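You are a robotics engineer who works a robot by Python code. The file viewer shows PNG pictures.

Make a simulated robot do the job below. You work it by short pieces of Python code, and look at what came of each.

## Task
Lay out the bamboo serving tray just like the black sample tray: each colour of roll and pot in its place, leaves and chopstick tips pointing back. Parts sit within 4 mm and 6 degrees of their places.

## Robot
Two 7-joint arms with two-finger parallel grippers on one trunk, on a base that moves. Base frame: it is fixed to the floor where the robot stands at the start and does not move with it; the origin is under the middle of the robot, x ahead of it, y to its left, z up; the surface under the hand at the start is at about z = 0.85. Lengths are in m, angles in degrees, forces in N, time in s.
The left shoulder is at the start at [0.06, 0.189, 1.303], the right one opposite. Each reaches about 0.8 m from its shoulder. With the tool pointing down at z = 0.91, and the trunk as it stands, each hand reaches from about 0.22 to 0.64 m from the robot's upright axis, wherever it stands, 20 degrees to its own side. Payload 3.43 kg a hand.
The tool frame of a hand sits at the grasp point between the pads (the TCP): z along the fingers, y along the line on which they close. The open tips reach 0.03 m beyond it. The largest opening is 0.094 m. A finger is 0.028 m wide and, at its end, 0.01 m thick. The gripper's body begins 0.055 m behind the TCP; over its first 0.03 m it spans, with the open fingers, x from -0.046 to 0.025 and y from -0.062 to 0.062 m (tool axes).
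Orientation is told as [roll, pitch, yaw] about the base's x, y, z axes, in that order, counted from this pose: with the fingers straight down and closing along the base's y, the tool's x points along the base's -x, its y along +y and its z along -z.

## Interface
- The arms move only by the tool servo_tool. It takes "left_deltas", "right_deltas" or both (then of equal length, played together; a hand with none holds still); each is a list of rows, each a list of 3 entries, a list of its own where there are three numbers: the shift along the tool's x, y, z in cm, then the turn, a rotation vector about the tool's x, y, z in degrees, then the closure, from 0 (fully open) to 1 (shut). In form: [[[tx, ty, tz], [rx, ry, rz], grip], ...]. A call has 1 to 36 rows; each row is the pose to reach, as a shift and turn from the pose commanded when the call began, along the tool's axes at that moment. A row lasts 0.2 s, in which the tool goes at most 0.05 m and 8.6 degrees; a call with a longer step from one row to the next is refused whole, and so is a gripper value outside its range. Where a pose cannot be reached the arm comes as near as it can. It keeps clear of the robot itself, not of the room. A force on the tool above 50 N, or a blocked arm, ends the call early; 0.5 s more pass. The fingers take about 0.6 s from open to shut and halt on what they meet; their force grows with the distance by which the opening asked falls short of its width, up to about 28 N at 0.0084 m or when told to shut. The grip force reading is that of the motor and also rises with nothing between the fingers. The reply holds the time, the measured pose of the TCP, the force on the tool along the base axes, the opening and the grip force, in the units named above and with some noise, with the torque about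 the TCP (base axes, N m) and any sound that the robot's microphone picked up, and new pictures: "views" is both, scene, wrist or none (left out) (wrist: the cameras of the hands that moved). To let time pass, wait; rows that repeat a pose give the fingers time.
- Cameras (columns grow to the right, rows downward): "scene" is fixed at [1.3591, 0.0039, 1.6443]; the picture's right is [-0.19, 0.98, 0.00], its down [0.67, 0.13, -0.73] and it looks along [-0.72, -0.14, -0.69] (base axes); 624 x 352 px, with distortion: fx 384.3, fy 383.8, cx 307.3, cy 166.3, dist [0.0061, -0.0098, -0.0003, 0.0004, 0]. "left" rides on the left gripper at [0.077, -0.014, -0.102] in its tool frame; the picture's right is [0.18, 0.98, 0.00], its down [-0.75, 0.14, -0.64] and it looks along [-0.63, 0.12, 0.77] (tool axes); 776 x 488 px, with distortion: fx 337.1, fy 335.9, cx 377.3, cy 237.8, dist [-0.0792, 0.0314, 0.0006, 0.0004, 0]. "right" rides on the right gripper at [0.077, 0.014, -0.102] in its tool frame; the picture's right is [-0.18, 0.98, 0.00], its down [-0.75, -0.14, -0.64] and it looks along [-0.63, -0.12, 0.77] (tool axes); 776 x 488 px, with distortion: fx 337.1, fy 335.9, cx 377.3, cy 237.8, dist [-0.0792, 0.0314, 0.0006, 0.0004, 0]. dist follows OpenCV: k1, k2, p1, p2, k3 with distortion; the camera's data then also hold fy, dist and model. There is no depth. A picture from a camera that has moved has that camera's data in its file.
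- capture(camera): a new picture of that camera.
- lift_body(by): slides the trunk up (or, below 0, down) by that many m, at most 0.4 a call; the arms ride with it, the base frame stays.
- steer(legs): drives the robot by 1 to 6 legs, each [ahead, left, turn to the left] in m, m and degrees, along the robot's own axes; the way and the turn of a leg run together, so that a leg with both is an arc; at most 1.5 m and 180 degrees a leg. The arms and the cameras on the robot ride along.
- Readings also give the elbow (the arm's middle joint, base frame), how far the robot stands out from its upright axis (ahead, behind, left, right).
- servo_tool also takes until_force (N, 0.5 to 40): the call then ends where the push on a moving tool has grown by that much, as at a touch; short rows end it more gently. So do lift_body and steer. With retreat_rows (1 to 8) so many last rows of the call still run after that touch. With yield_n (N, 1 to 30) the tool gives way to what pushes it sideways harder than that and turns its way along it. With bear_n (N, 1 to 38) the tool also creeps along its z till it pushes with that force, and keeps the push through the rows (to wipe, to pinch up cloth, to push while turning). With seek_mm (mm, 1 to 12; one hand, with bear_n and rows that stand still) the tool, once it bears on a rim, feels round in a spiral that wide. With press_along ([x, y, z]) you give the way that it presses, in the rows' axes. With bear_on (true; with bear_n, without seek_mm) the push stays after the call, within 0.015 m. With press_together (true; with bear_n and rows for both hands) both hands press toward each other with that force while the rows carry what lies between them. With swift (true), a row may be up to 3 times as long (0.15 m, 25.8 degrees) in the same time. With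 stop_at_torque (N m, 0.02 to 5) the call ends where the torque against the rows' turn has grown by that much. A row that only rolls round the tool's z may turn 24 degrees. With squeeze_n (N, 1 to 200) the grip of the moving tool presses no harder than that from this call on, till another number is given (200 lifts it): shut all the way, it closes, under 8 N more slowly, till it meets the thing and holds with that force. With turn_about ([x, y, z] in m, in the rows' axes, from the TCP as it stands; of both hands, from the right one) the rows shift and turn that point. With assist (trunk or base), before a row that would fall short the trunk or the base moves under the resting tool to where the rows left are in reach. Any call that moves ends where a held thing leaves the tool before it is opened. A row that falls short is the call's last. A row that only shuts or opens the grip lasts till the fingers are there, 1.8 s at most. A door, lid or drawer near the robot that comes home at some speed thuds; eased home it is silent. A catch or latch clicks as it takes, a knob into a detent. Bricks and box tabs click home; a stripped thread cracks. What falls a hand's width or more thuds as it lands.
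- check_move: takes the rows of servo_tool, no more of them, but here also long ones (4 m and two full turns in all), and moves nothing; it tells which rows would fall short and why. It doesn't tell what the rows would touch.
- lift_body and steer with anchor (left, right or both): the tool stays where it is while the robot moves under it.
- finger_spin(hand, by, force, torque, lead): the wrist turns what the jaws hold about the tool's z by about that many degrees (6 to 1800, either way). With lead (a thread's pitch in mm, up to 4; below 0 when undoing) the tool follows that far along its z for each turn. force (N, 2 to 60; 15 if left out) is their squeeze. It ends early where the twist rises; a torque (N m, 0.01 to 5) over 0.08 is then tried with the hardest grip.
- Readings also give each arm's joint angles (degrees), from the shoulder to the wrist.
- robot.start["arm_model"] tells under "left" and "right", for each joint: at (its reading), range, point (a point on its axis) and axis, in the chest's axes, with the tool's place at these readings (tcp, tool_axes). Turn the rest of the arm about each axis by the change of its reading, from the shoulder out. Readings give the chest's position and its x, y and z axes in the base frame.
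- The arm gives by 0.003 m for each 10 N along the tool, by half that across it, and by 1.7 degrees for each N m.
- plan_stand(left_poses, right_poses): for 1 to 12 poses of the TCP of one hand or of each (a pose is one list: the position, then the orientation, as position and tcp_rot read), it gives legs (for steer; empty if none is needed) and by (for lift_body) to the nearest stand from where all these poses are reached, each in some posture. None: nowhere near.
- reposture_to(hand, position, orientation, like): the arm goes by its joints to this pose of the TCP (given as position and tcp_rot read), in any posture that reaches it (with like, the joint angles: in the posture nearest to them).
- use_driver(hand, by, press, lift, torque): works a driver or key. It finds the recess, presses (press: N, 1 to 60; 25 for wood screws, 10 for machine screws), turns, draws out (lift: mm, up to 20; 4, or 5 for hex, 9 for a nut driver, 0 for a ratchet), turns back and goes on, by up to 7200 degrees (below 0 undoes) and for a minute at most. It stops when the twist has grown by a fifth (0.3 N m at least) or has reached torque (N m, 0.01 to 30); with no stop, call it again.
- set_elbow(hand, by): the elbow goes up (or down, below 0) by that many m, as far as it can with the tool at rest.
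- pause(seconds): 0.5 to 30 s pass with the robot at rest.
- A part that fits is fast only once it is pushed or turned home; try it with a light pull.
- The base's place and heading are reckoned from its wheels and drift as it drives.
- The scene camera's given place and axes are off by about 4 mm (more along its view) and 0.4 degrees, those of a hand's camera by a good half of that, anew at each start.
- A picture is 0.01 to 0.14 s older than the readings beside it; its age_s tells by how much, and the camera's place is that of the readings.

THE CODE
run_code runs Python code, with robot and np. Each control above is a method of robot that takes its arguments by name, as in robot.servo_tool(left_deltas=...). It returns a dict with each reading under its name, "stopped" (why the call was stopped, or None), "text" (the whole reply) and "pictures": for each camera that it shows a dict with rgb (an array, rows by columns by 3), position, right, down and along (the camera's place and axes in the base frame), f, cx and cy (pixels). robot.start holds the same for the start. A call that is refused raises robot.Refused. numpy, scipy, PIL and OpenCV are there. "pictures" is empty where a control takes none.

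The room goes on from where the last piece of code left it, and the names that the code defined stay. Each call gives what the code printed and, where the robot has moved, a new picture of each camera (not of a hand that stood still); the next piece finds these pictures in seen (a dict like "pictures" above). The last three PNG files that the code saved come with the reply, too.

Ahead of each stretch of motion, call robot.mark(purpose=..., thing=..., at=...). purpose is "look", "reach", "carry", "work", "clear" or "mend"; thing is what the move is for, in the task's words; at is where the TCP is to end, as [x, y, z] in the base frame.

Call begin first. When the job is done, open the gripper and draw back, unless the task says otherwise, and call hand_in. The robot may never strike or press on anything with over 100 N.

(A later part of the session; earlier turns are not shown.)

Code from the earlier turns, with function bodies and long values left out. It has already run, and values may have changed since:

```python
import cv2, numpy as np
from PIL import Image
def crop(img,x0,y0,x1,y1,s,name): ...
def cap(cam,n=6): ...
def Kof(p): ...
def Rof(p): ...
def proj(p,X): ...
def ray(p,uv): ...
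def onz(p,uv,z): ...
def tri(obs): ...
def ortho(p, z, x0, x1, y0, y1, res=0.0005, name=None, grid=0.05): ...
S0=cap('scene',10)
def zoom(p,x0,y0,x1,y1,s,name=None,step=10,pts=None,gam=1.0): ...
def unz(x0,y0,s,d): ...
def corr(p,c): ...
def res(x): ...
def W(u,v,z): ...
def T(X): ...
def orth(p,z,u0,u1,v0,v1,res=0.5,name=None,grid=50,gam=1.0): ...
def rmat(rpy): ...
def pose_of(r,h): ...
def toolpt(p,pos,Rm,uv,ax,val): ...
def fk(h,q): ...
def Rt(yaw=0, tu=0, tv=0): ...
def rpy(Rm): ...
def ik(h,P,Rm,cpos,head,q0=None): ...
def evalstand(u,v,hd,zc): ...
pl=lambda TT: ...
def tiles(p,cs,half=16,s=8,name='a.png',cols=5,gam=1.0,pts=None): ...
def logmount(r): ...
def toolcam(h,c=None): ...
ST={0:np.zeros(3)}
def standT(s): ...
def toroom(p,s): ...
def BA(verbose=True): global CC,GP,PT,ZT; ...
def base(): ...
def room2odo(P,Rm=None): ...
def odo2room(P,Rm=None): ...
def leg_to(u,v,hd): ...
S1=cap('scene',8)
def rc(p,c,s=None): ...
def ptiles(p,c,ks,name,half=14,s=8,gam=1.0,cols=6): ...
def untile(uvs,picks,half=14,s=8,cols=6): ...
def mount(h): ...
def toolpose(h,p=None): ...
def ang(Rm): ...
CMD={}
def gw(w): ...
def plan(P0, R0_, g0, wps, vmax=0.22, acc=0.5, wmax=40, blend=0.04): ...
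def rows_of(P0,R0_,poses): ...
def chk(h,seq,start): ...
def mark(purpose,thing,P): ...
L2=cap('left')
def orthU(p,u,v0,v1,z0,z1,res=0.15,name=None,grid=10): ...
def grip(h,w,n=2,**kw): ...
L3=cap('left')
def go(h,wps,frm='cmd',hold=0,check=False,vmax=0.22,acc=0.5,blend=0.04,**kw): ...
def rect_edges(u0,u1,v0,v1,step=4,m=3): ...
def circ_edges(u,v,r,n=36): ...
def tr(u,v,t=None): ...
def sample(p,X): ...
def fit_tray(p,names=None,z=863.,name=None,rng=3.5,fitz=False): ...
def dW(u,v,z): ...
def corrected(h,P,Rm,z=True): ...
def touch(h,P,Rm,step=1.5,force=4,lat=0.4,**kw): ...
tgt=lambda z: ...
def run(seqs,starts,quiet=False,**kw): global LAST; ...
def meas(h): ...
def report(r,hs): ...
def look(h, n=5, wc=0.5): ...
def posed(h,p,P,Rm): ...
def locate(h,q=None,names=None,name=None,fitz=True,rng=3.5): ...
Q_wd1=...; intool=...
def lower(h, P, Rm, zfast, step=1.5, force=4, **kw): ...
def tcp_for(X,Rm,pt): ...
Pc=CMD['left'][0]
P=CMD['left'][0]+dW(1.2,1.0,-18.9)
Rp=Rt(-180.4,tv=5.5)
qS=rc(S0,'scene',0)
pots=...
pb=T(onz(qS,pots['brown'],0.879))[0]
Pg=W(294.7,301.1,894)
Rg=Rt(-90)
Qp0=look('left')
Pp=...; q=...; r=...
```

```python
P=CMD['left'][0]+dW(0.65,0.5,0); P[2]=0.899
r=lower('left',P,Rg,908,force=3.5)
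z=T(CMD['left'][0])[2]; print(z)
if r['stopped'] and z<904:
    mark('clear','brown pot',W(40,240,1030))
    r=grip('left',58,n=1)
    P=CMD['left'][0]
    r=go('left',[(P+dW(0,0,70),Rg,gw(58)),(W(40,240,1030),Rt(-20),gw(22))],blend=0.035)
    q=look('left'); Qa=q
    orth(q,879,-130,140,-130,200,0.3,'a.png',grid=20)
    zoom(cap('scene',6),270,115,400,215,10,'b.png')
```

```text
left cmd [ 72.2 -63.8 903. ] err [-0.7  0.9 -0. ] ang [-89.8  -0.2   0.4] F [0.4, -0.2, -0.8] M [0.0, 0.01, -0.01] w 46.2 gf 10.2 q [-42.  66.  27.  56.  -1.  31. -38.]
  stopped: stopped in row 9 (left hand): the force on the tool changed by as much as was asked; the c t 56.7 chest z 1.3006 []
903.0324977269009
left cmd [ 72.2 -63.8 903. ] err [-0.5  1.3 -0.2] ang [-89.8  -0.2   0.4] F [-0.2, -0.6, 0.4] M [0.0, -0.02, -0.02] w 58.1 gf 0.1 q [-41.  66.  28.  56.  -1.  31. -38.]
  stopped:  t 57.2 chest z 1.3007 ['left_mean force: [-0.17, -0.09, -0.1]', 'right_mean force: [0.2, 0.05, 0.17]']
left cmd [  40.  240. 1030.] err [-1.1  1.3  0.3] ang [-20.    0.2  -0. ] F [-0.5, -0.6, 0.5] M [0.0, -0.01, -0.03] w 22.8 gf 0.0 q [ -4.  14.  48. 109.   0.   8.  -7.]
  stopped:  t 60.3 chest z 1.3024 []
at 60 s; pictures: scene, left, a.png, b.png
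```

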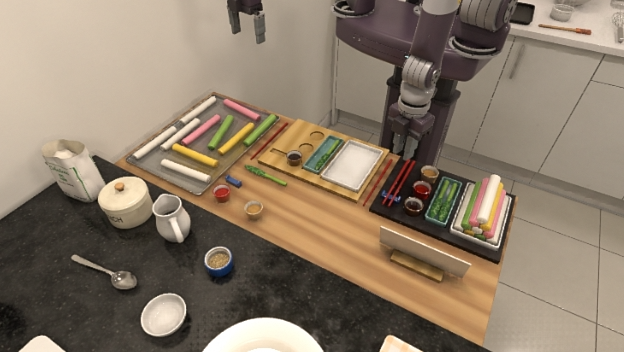

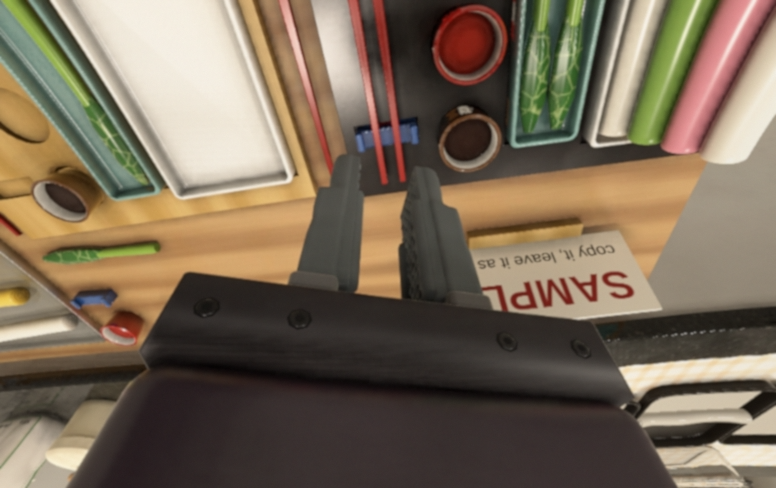

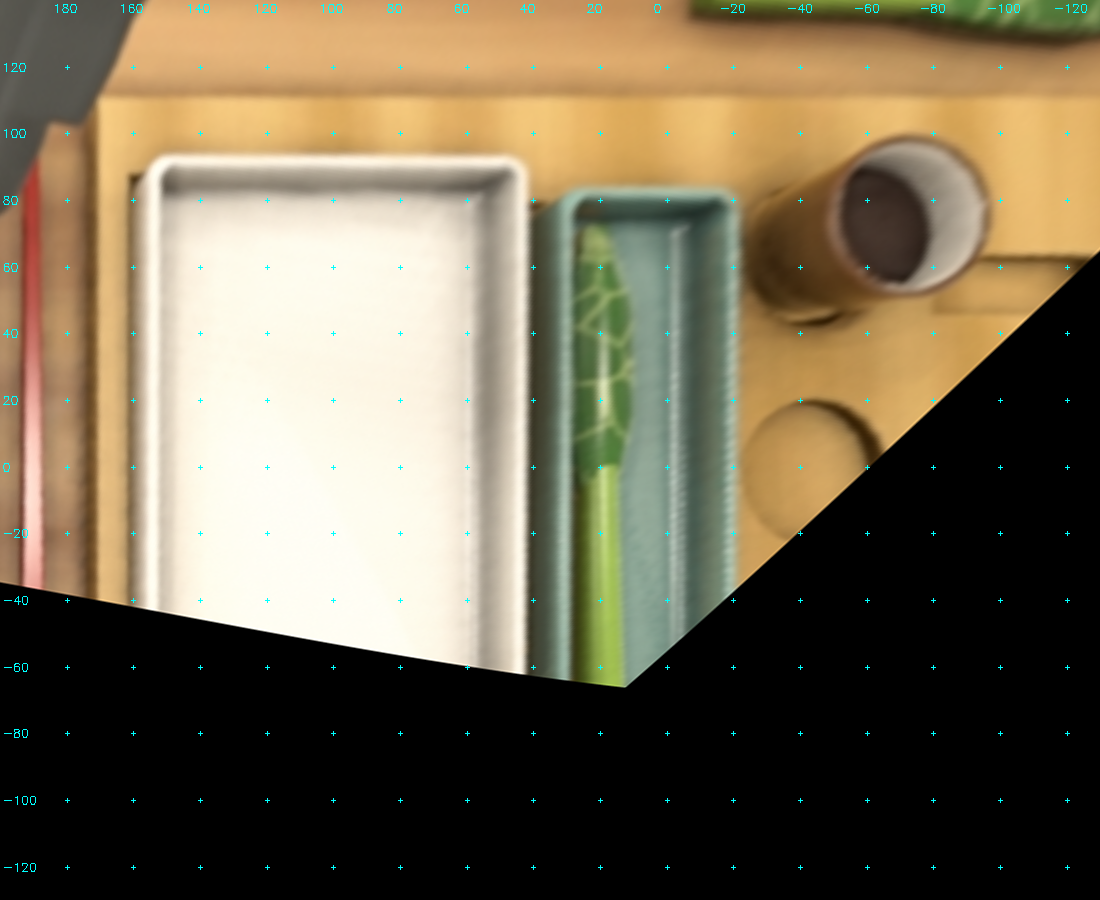

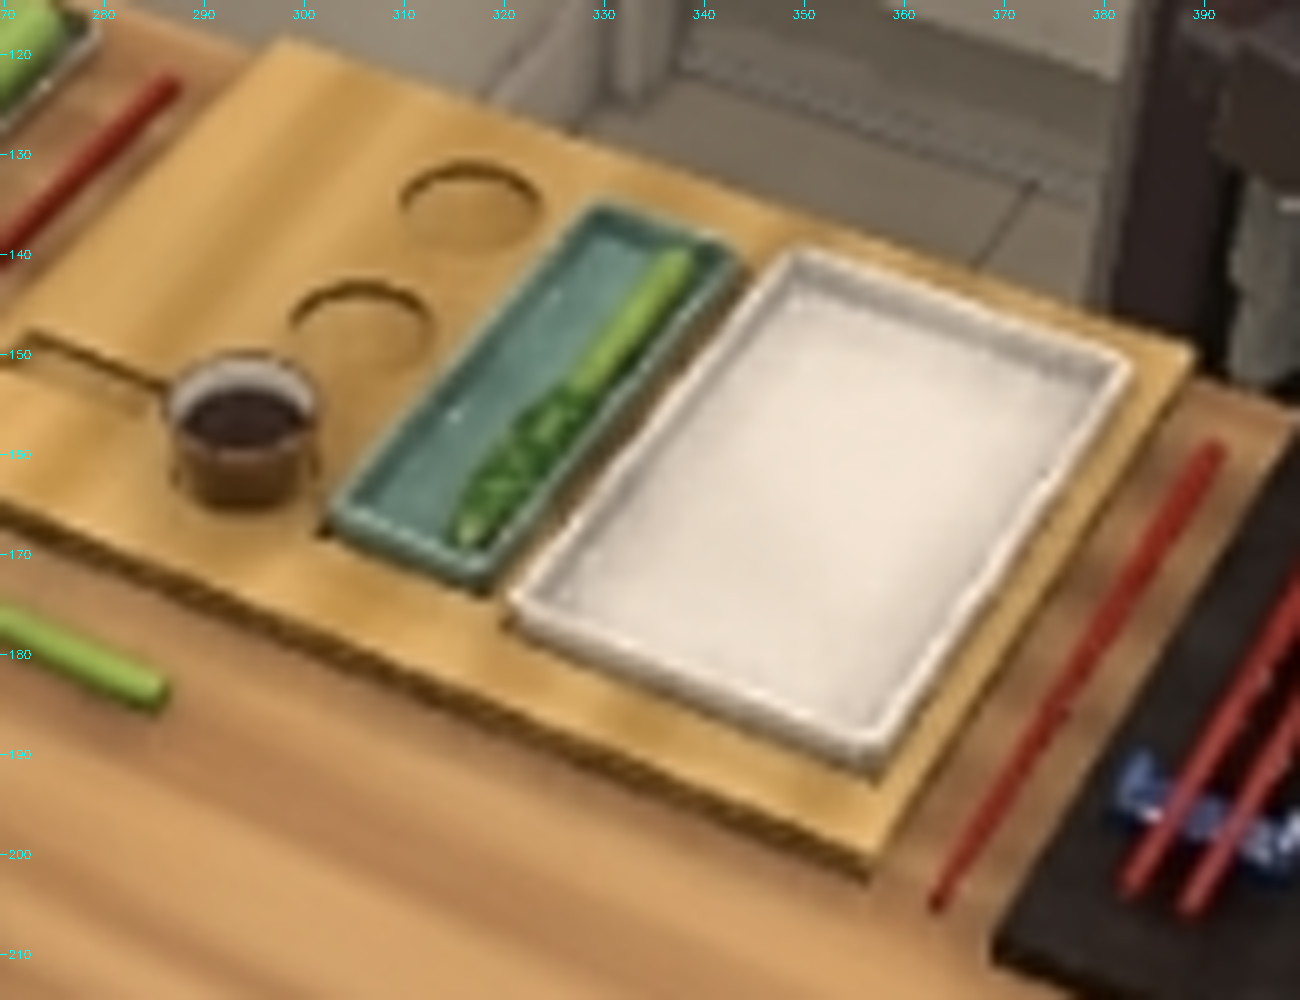

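```python
leg=leg_to(-315,0,10); print(leg)
b0=base(); cmdL_odo=room2odo(*CMD['left'])
mark('reach','chopstick rest',W(220,-172,884))
r=robot.steer(legs=[leg]); LAST=r; print(r['stopped'],r['robot x, y, heading'],r['stands out'])
SID=2; ST[2]=ST[1].copy()
L6=cap('left');R6=cap('right')
for h in('left','right'):
    P,Rm=meas(h); print(h,T(P).round(1),ang(Rm).round(2))
x=fit_tray(rc(R6,'right'),names=['c1','c2','rest'],fitz=True,rng=8,name='a.png')
orth(rc(R6,'right'),863,-50,350,-540,0,0.4,'b.png',grid=20)
orth(rc(L6,'left'),863,-130,150,-50,300,0.3,'c.png',grid=20)
```

```text
[-0.004380996979104275, -0.1281449746036715, 19.944477637965235]
None [0.1857, -0.005, -9.9] [0.378, 0.257, 0.256, 0.455]
left [ -24.   225.  1030.7] [-0.13  0.19  0.14]
right [  50.  -333.6 1165.4] [9.92 0.2  0.16]
tray fit [ 1.92  0.32  0.15  0.38 -1.71] n 61 mad 0.15 {np.str_('rest'): 44, np.str_('c2'): 17}
at 62 s; pictures: scene, right, left, a.png, b.png, c.png
```

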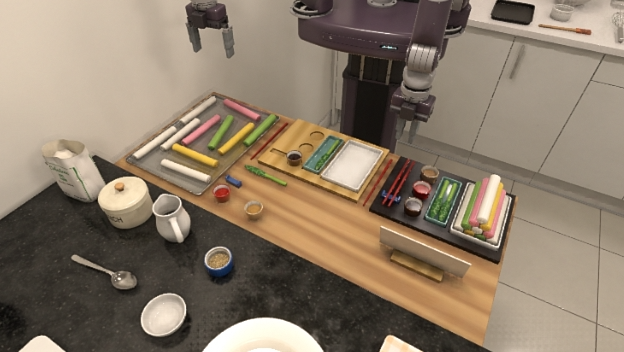

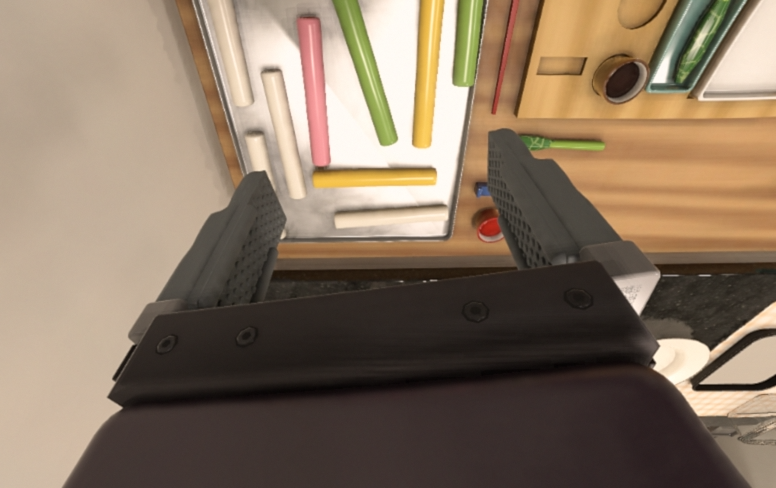

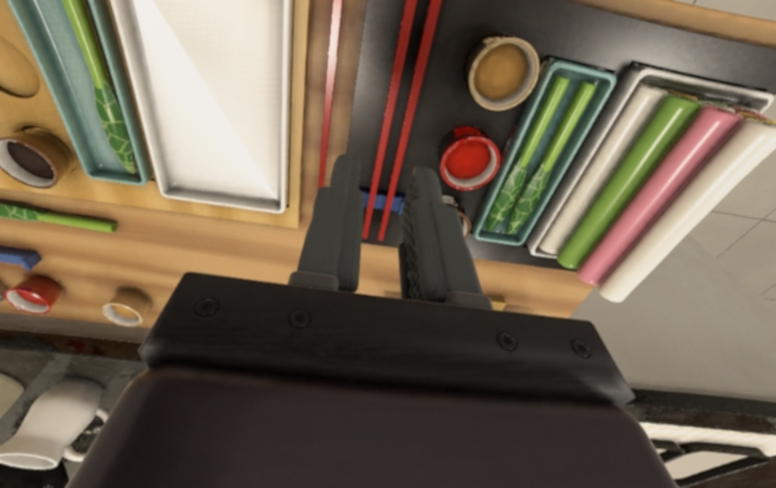

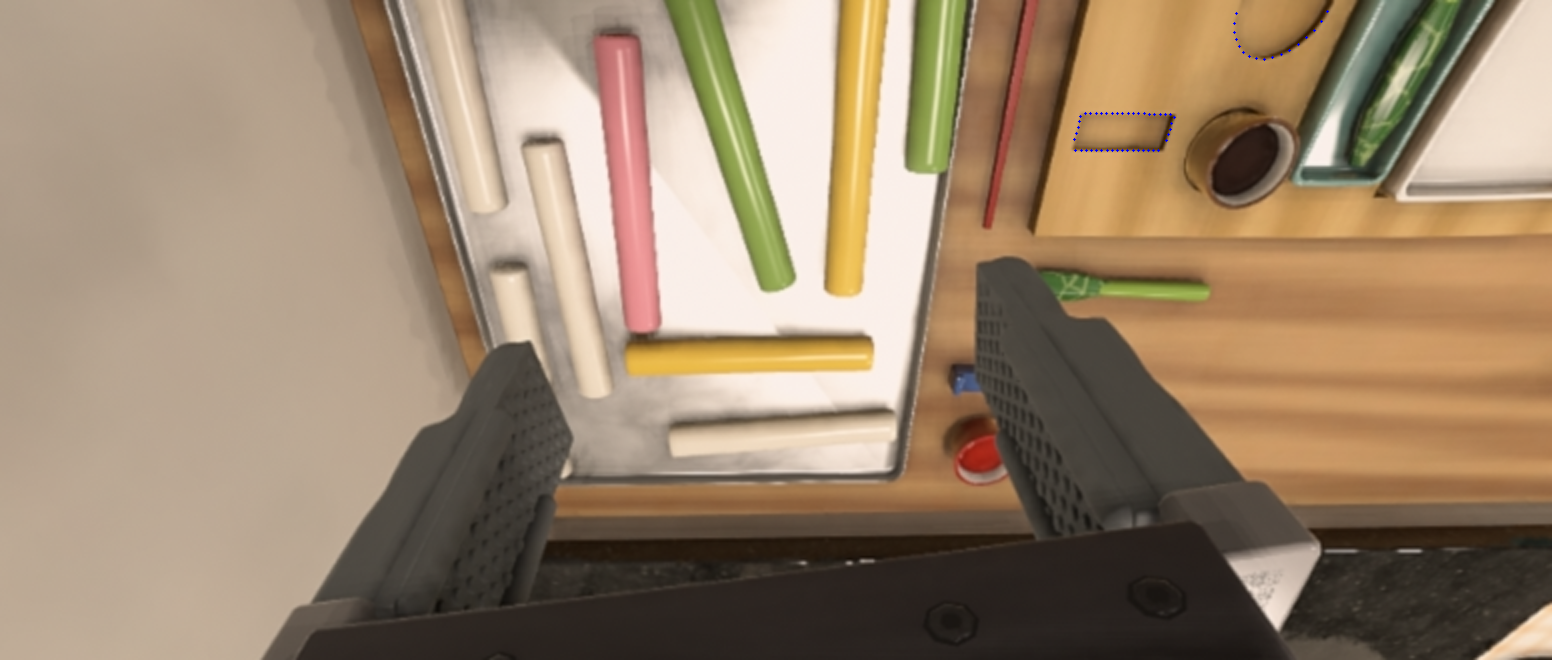

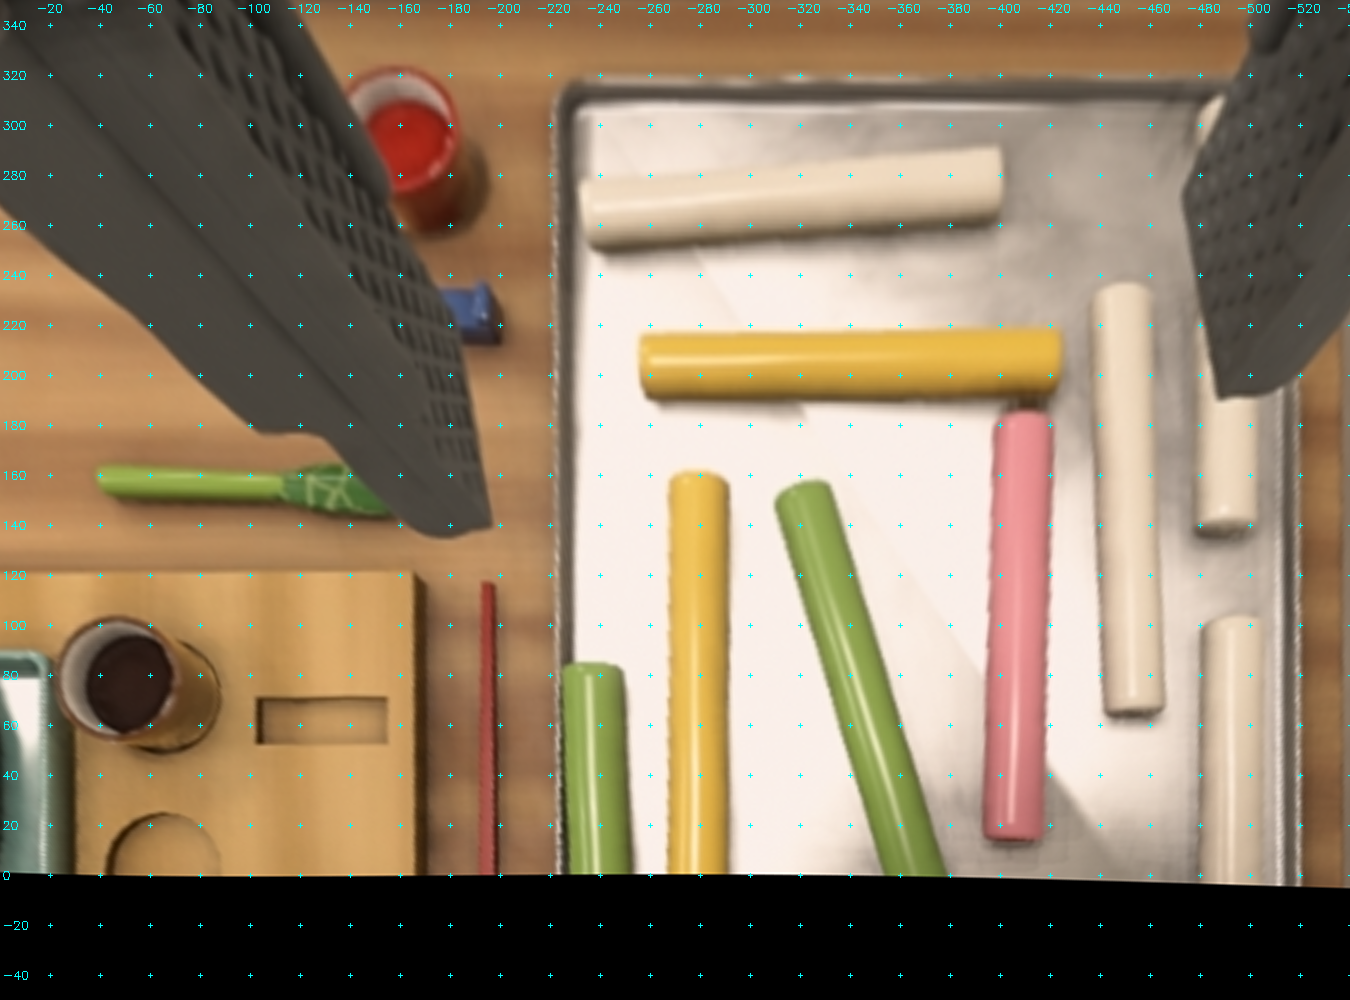

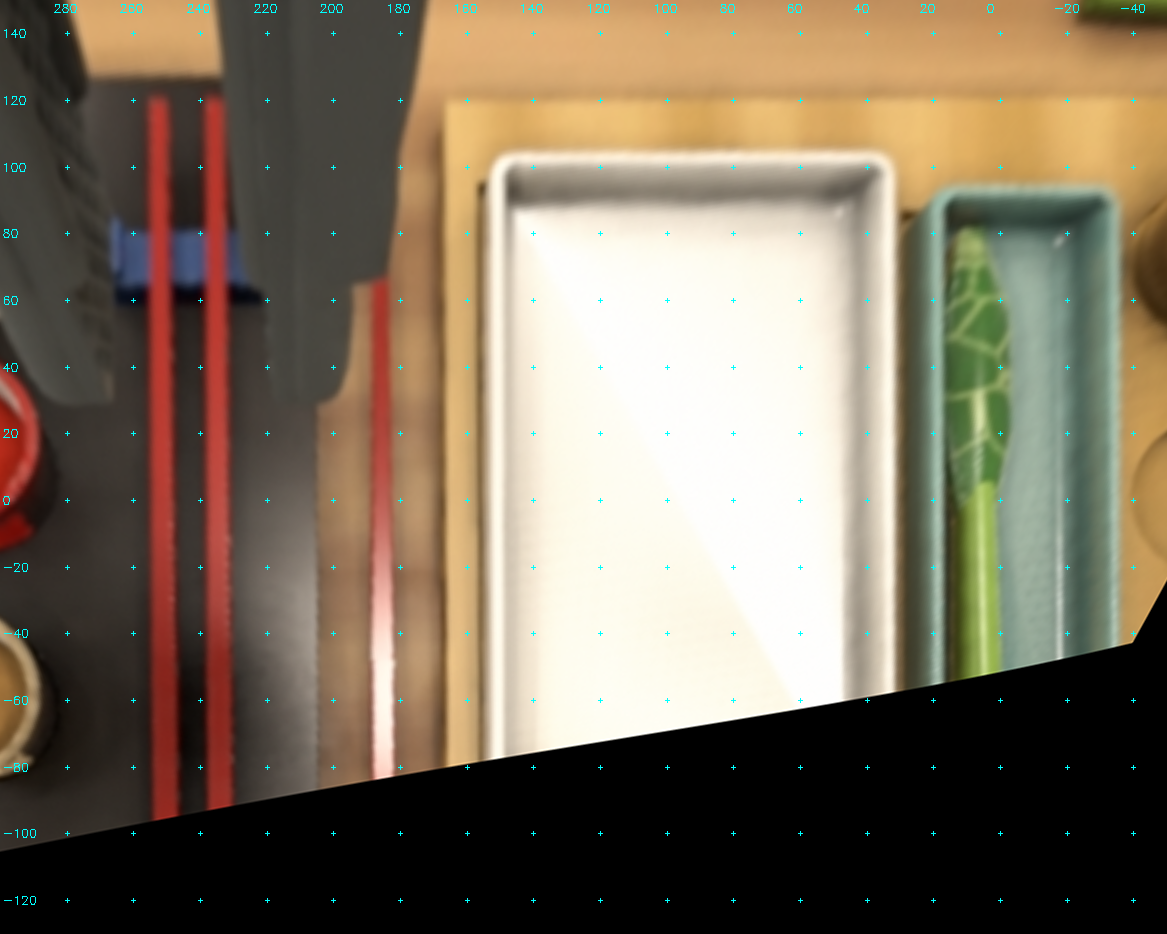

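```python
ST[2]=ST[1]+np.array([0.3,0.8,0.12]); TRAY=np.array([1.0,0.0,0.0])
for h in('left','right'):
    P,Rm=meas(h); a=ang(Rm); CMD[h]=(P,Rt(a[0],tu=a[2]*.3,tv=a[1]*.3))
qa=rc(L3,'left',1); qb=rc(L2,'left',1)
Image.fromarray(np.hstack([orthU(qa,94,445,515,870,950,res=0.1),orthU(qb,94,445,515,870,950,res=0.1)])).save('a.png')
q6=rc(L6,'left')
Image.fromarray(np.hstack([orth(q6,876,-130,140,215,280,0.25,grid=10),orth(Qa,876,-130,140,215,280,0.25,grid=10),orth(rc(S1,'scene',0),876,-130,140,215,280,0.25,grid=10),orth(Q_wd1,876,-130,140,215,280,0.25,grid=10)])).save('b.png')
orth(q6,875,-130,140,325,545,0.25,'c.png',grid=10)
```

```text
at 62 s; pictures: a.png, b.png, c.png
```

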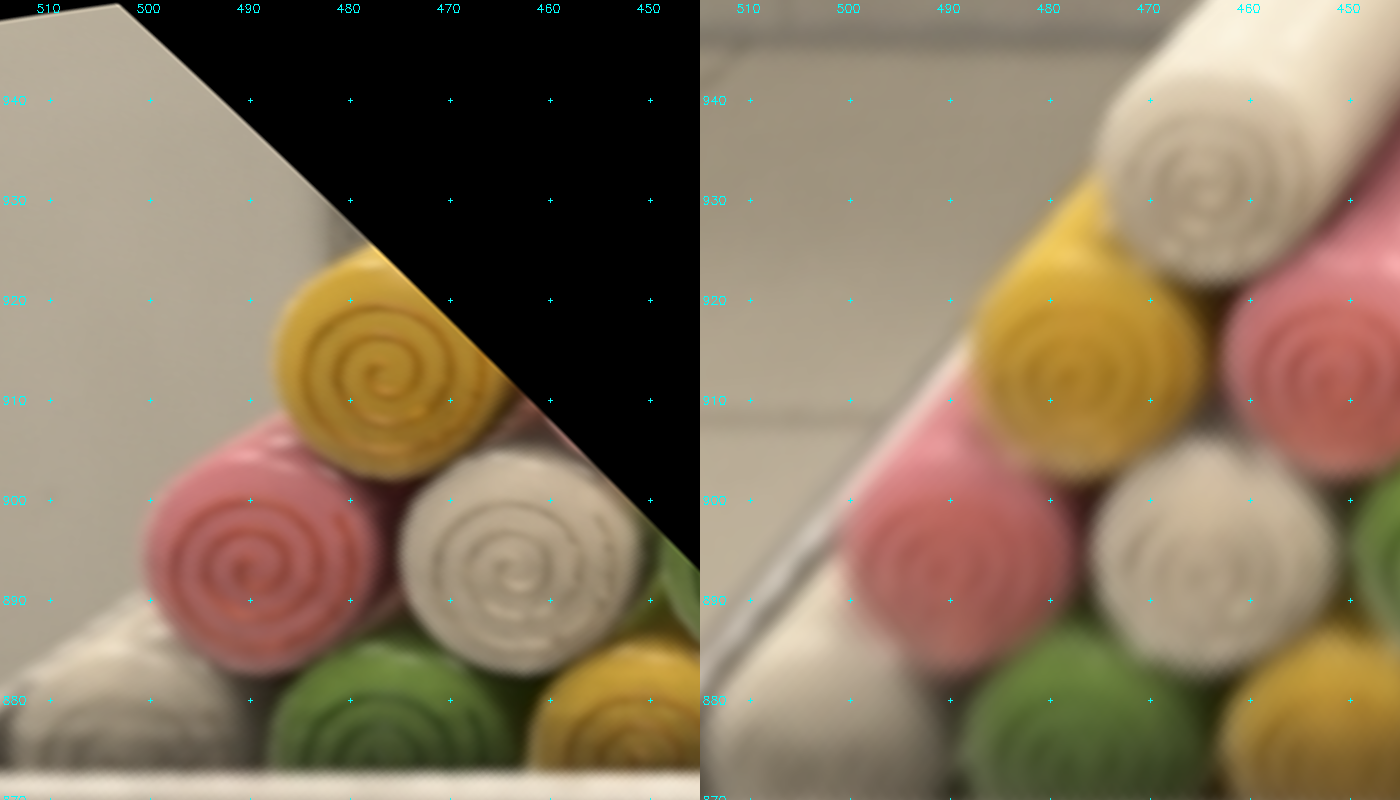

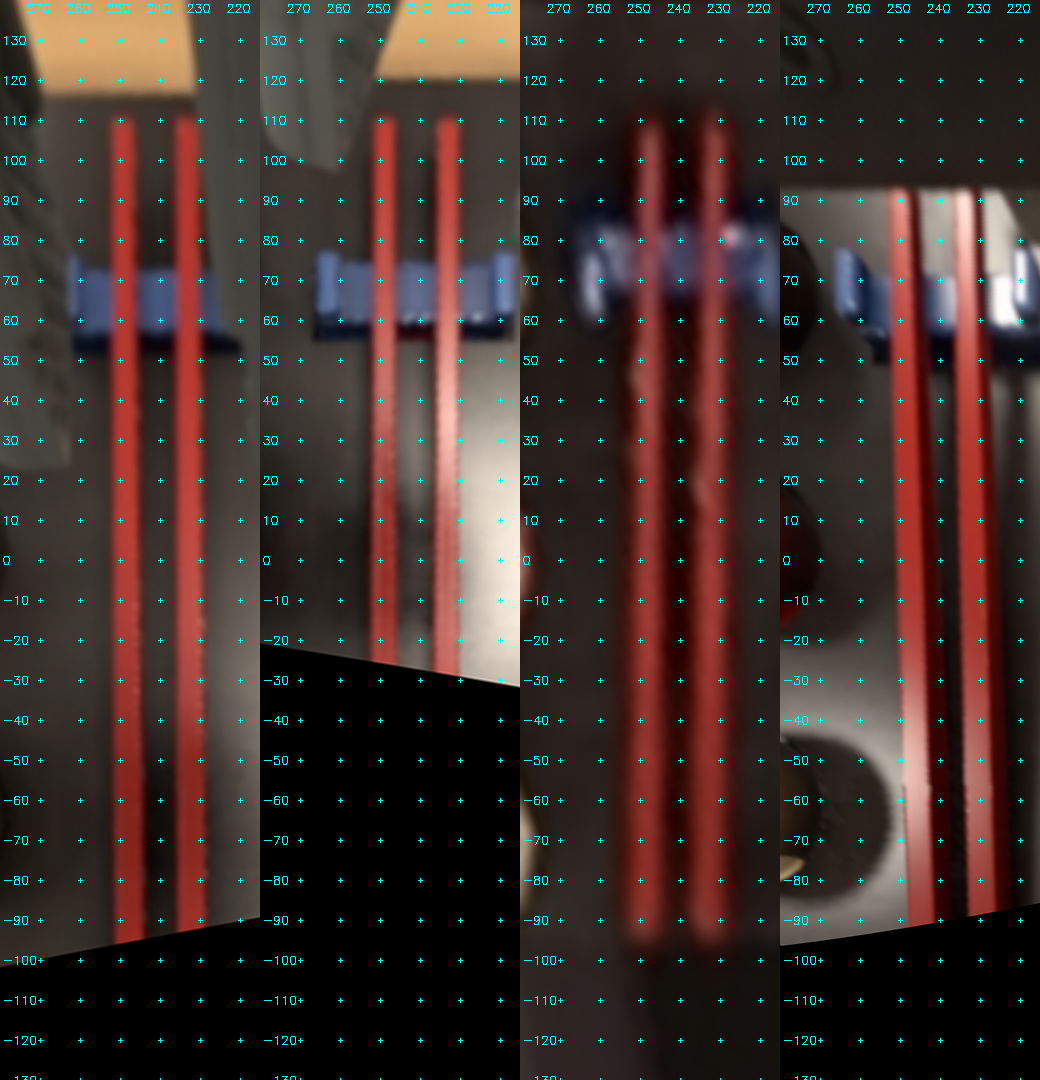

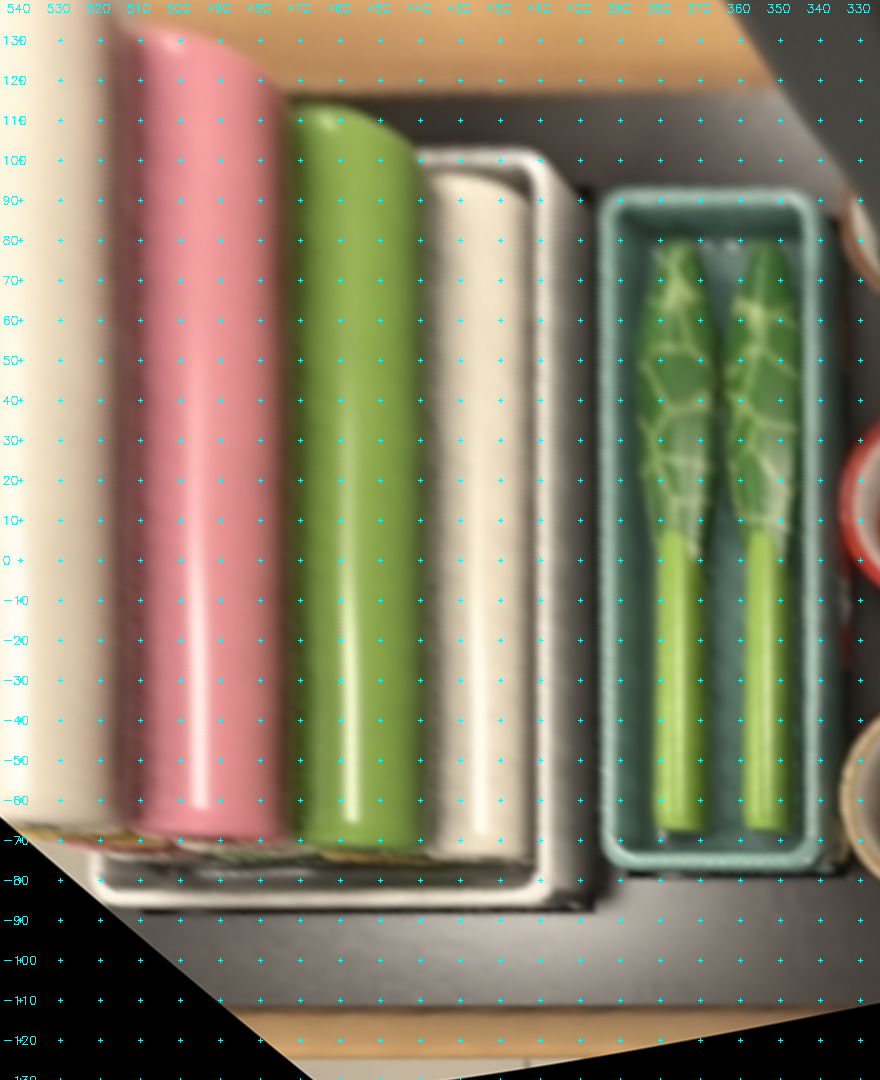

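```python
mark('reach','chopstick rest',W(222,-173,887.5))
r=go('right',[(W(222,-173,985),Rt(-92),gw(36)),(W(222,-173,940),Rt(-92),gw(36),0.12)])
q=look('right'); Qr0=q
Image.fromarray(np.hstack([orth(q,863,185,260,-215,-130,0.12,grid=10),orth(q,868,185,260,-215,-130,0.12,grid=10)])).save('a.png')
orth(q,863,20,340,-420,-80,0.35,'b.png',grid=20)
```

```text
right cmd [ 222. -173.  940.] err [-1.9  2.4  0.8] ang [-92.1  -0.1   0.1] F [-0.4, 0.5, -1.1] M [-0.04, 0.02, -0.01] w 36.1 gf 0.1 q [ 9. 60. 18. 77.  0. 24. 93.]
  stopped:  t 66.4 chest z 1.3036 []
at 66 s; pictures: scene, right, a.png, b.png
```

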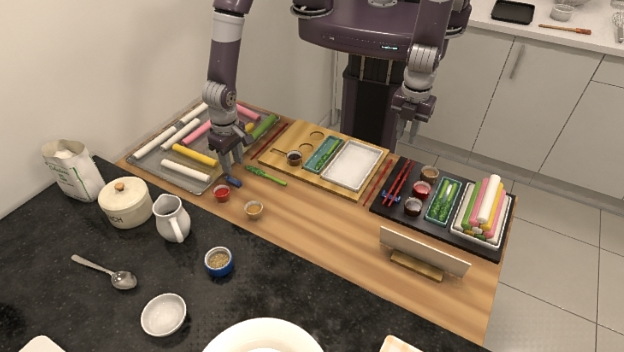

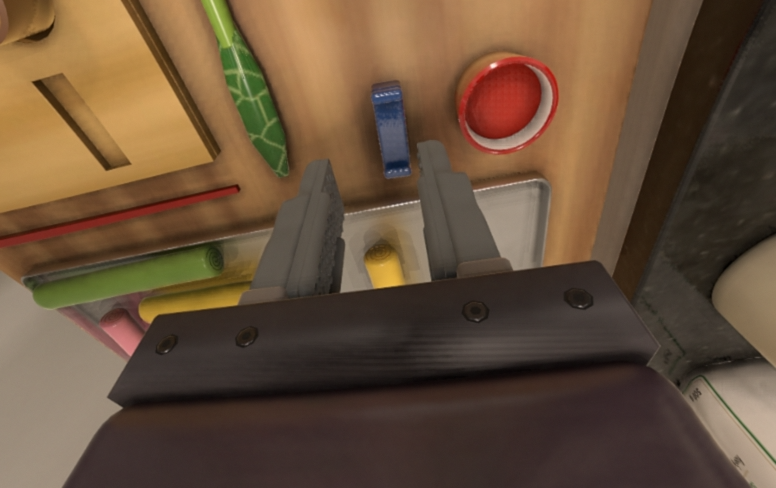

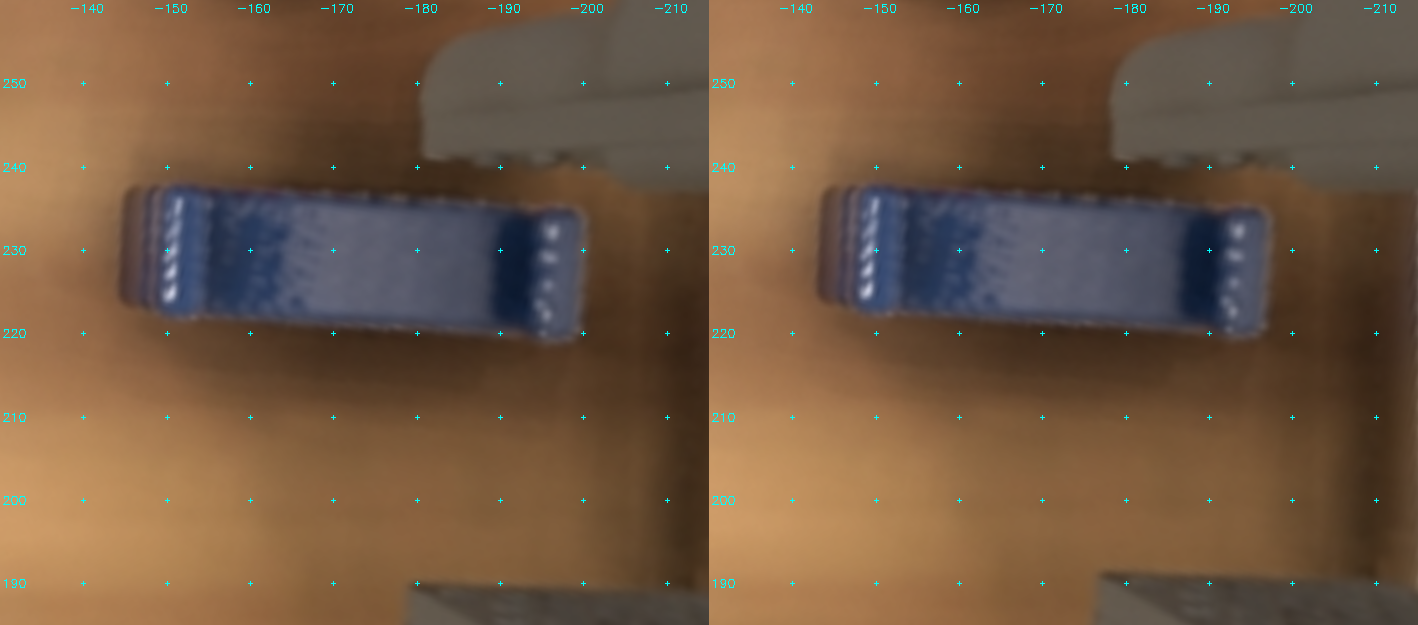

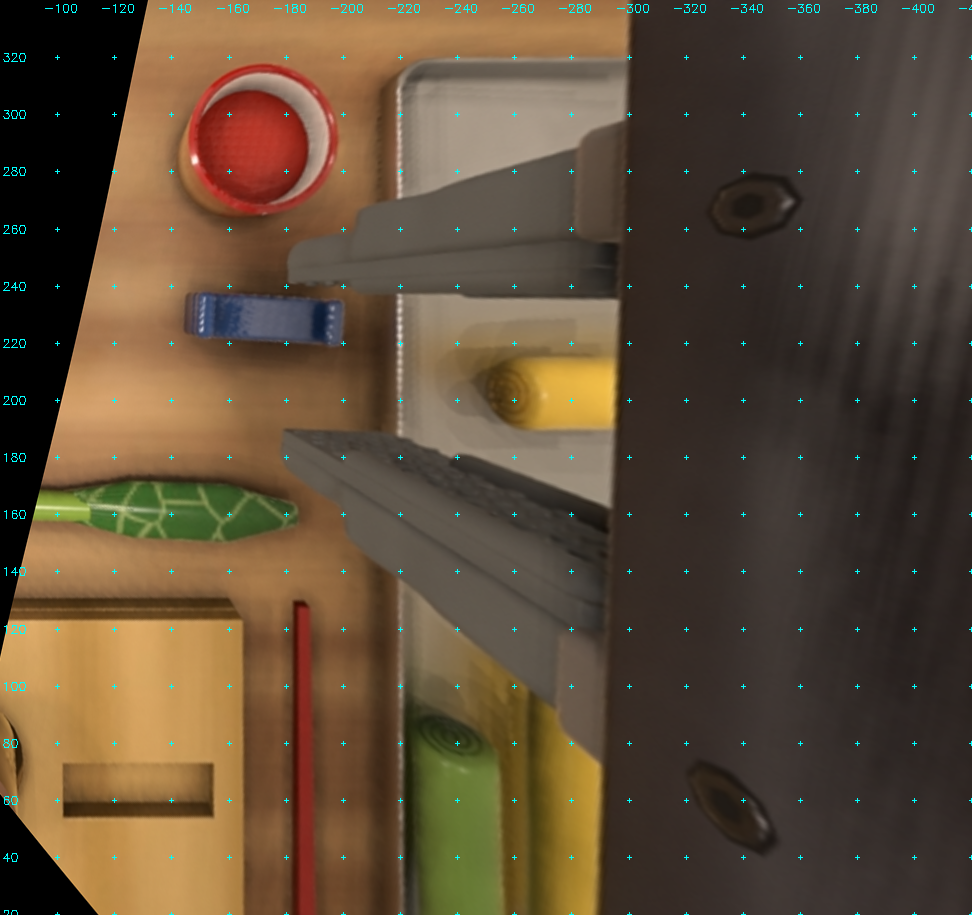

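```python
rel,an=locate('right',Qr0,names=['rest'],rng=6,fitz=False)
Pt=T(Qr0['tool'][0]); print(Pt)
def anchor(h,rel,z=False):
    # shift the book-kept command so that it equals the place seen against the tray
    P,Rm=CMD[h]; c=T(P); CMD[h]=(W(rel[0]+TRAY[0],rel[1]+TRAY[1],rel[2] if z else c[2]),Rm)
anchor('right',rel)
c=T(CMD['right'][0]); Pg=W(c[0]+229-Pt[0],c[1]-172.3-Pt[1],885); Rg=Rt(-93.3)
r=go('right',[(Pg+dW(0,0,25),Rg,gw(28)),(Pg,Rg,gw(26),0.06)],vmax=0.12,blend=0.02)
r=grip('right',None,n=1,squeeze_n=12); Qr1=look('right')
if 0.012<r['right_gripper_width']<0.018:
    Pp=W(60+1,-128.4,893); Rp=Rt(-90)
    mark('carry','chopstick rest',Pp)
    r=go('right',[(Pg+dW(0,0,50),Rg,1.),(Pp+dW(0,0,45),Rp,1.),(Pp+dW(0,0,22),Rp,1.,0.07)],blend=0.025)
    q=look('right'); Qr2=q; locate('right',q,names=['c1','c2','rest'],name='b.png')
    Image.fromarray(np.hstack([intool(Qr1,19,x=(-45,45),y=(-30,30),res=0.12,grid=10),intool(q,19,x=(-45,45),y=(-30,30),res=0.12,grid=10)])).save('a.png')
```

```text
tray fit [3.69 0.15 0.01 0.25 0.  ] n 44 mad 0.14 {np.str_('rest'): 44}
  tool in tray [ 217.33 -171.98  940.41] [-92.05  -0.07   0.03]  cmd-rel [ 4.67 -1.02 -0.41] 0.05
[ 221.03488552 -171.8043635   940.4147597 ]
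right cmd [ 226.3 -172.5  885. ] err [ 1.4 -0.   0.6] ang [-93.1   0.1  -0.2] F [-0.3, 0.6, -0.2] M [0.02, 0.01, 0.04] w 26.8 gf 0.1 q [ 9. 72. 16. 68. -0. 24. 94.]
  stopped:  t 68.0 chest z 1.3036 []
right cmd [ 226.3 -172.5  885. ] err [1.4 0.5 0.8] ang [-93.1  -0.2  -0. ] F [0.2, 0.3, -0.2] M [-0.02, -0.02, 0.03] w 15.3 gf 10.6 q [ 9. 71. 16. 68.  0. 24. 94.]
  stopped:  t 69.0 chest z 1.3036 ['left_mean force: [-0.1, -0.03, -0.06]', 'right_mean force: [0.14, -0.03, 0.13]']
right cmd [  61.  -128.4  915. ] err [ 1.6  1.1 -0.7] ang [-90.    0.3   0. ] F [-0.7, -0.1, -0.1] M [0.01, 0.01, 0.03] w 15.3 gf 10.5 q [  0.  50.  32. 103.  -1.  -5. 101.]
  stopped:  t 71.3 chest z 1.3052 []
tray fit [ 0.   -0.27  0.04  0.37 -0.7 ] n 53 mad 0.09 {np.str_('c1'): 26, np.str_('c2'): 25, np.str_('rest'): 2}
  tool in tray [  61.69 -127.61  915.34] [-90.06   0.13   0.02]  cmd-rel [-0.69 -0.79 -0.34] 0.06
at 71 s; pictures: scene, right, b.png, a.png
```

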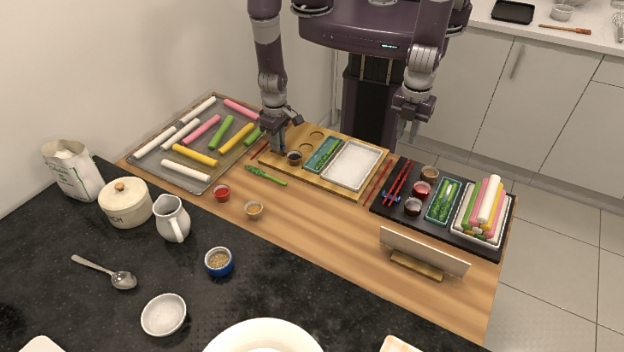

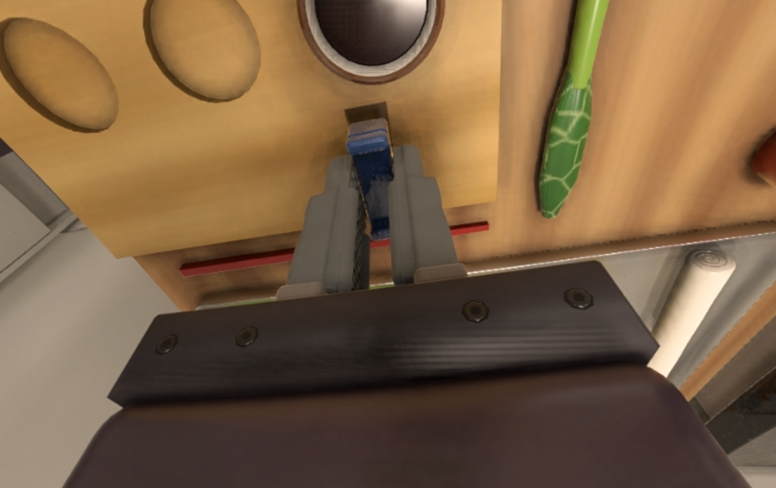

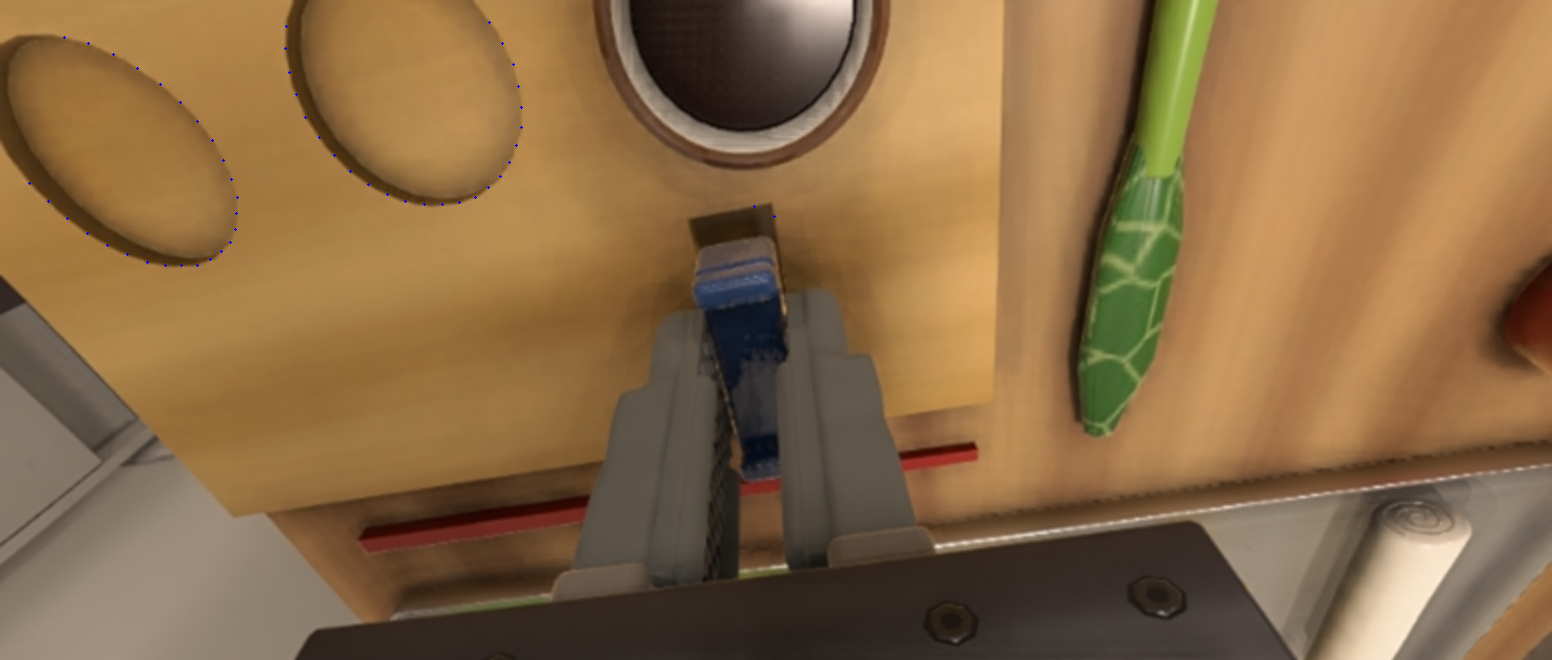

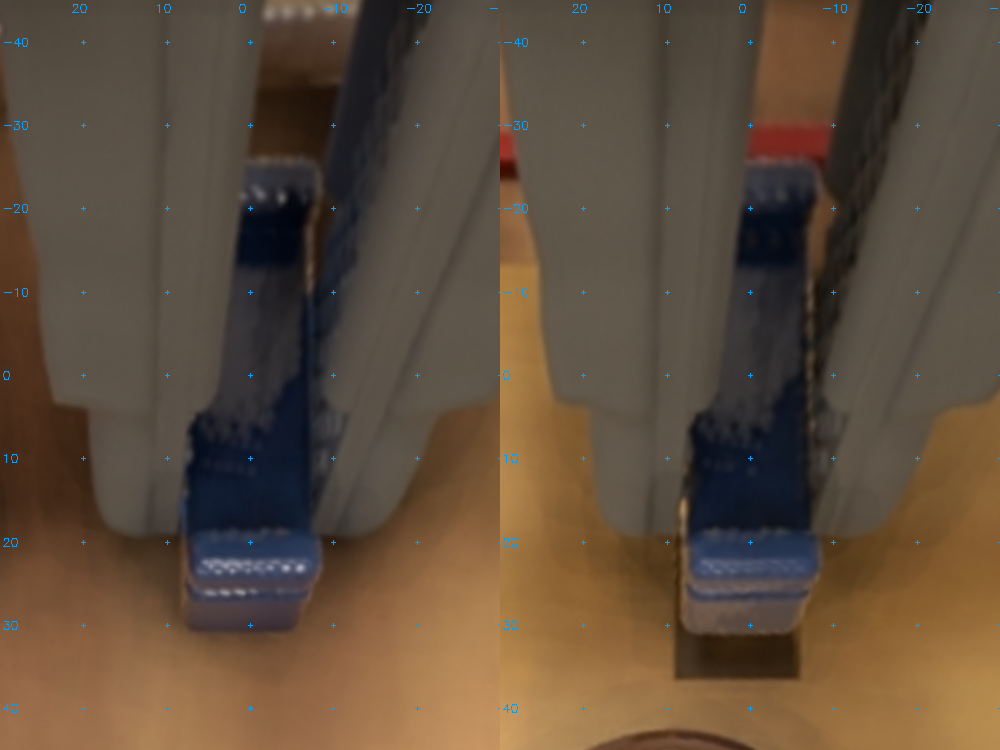

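```python
P=CMD['right'][0]+dW(-1.5,-0.8,0); P[2]=0.8895
r=lower('right',P,Rp,899,force=3.5)
z=T(CMD['right'][0])[2]
if r['stopped'] and z<895.3:
    mark('clear','chopstick rest',P+dW(0,0,50))
    r=grip('right',24,n=1); Qr3=look('right')
    P=CMD['right'][0]; Rg=Rt(-90)
    mark('reach','tan pot',W(291,-54,894))
    r=go('right',[(P+dW(0,0,58),Rp,gw(24)),(W(291,-54,952),Rg,gw(62)),(W(291,-54,938),Rg,gw(62),0.1)],blend=0.028)
    q=look('right'); Qt0=q
    Image.fromarray(np.hstack([orth(q,879,250,330,-95,-15,0.12,grid=10),orth(Qr3,867,20,100,-170,-90,0.12,grid=10)])).save('a.png'); print(T(q['tool'][0]))
```

```text
right cmd [  59.5 -129.2  893.6] err [ 2.   1.4 -0. ] ang [-90.1   0.3   0. ] F [-0.1, -1.3, -0.5] M [0.0, 0.0, 0.0] w 15.3 gf 10.0 q [  1.  54.  33. 100.  -1.  -7. 100.]
  stopped: stopped in row 11 (right hand): the force on the tool changed by as much as was asked; the t 74.0 chest z 1.3051 []
right cmd [  59.5 -129.2  893.6] err [1.8 1.  0.3] ang [-90.1   0.3   0. ] F [0.3, 0.2, 0.3] M [-0.04, -0.02, 0.01] w 24.4 gf 0.1 q [  1.  54.  32. 100.  -1.  -6. 100.]
  stopped:  t 74.5 chest z 1.3052 ['left_mean force: [0.15, -0.37, -0.03]', 'right_mean force: [-0.18, -0.39, 0.11]']
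right cmd [291. -54. 938.] err [ 1.1  3.6 -1.1] ang [-90.    0.1  -0. ] F [0.5, -0.3, 0.1] M [-0.03, 0.0, 0.0] w 62.4 gf 0.1 q [ -4.  81.   4.  51.  -0.  44. 104.]
  stopped:  t 77.4 chest z 1.3054 []
[291.55755727 -52.20334548 937.43705782]
at 77 s; pictures: scene, right, a.png
```

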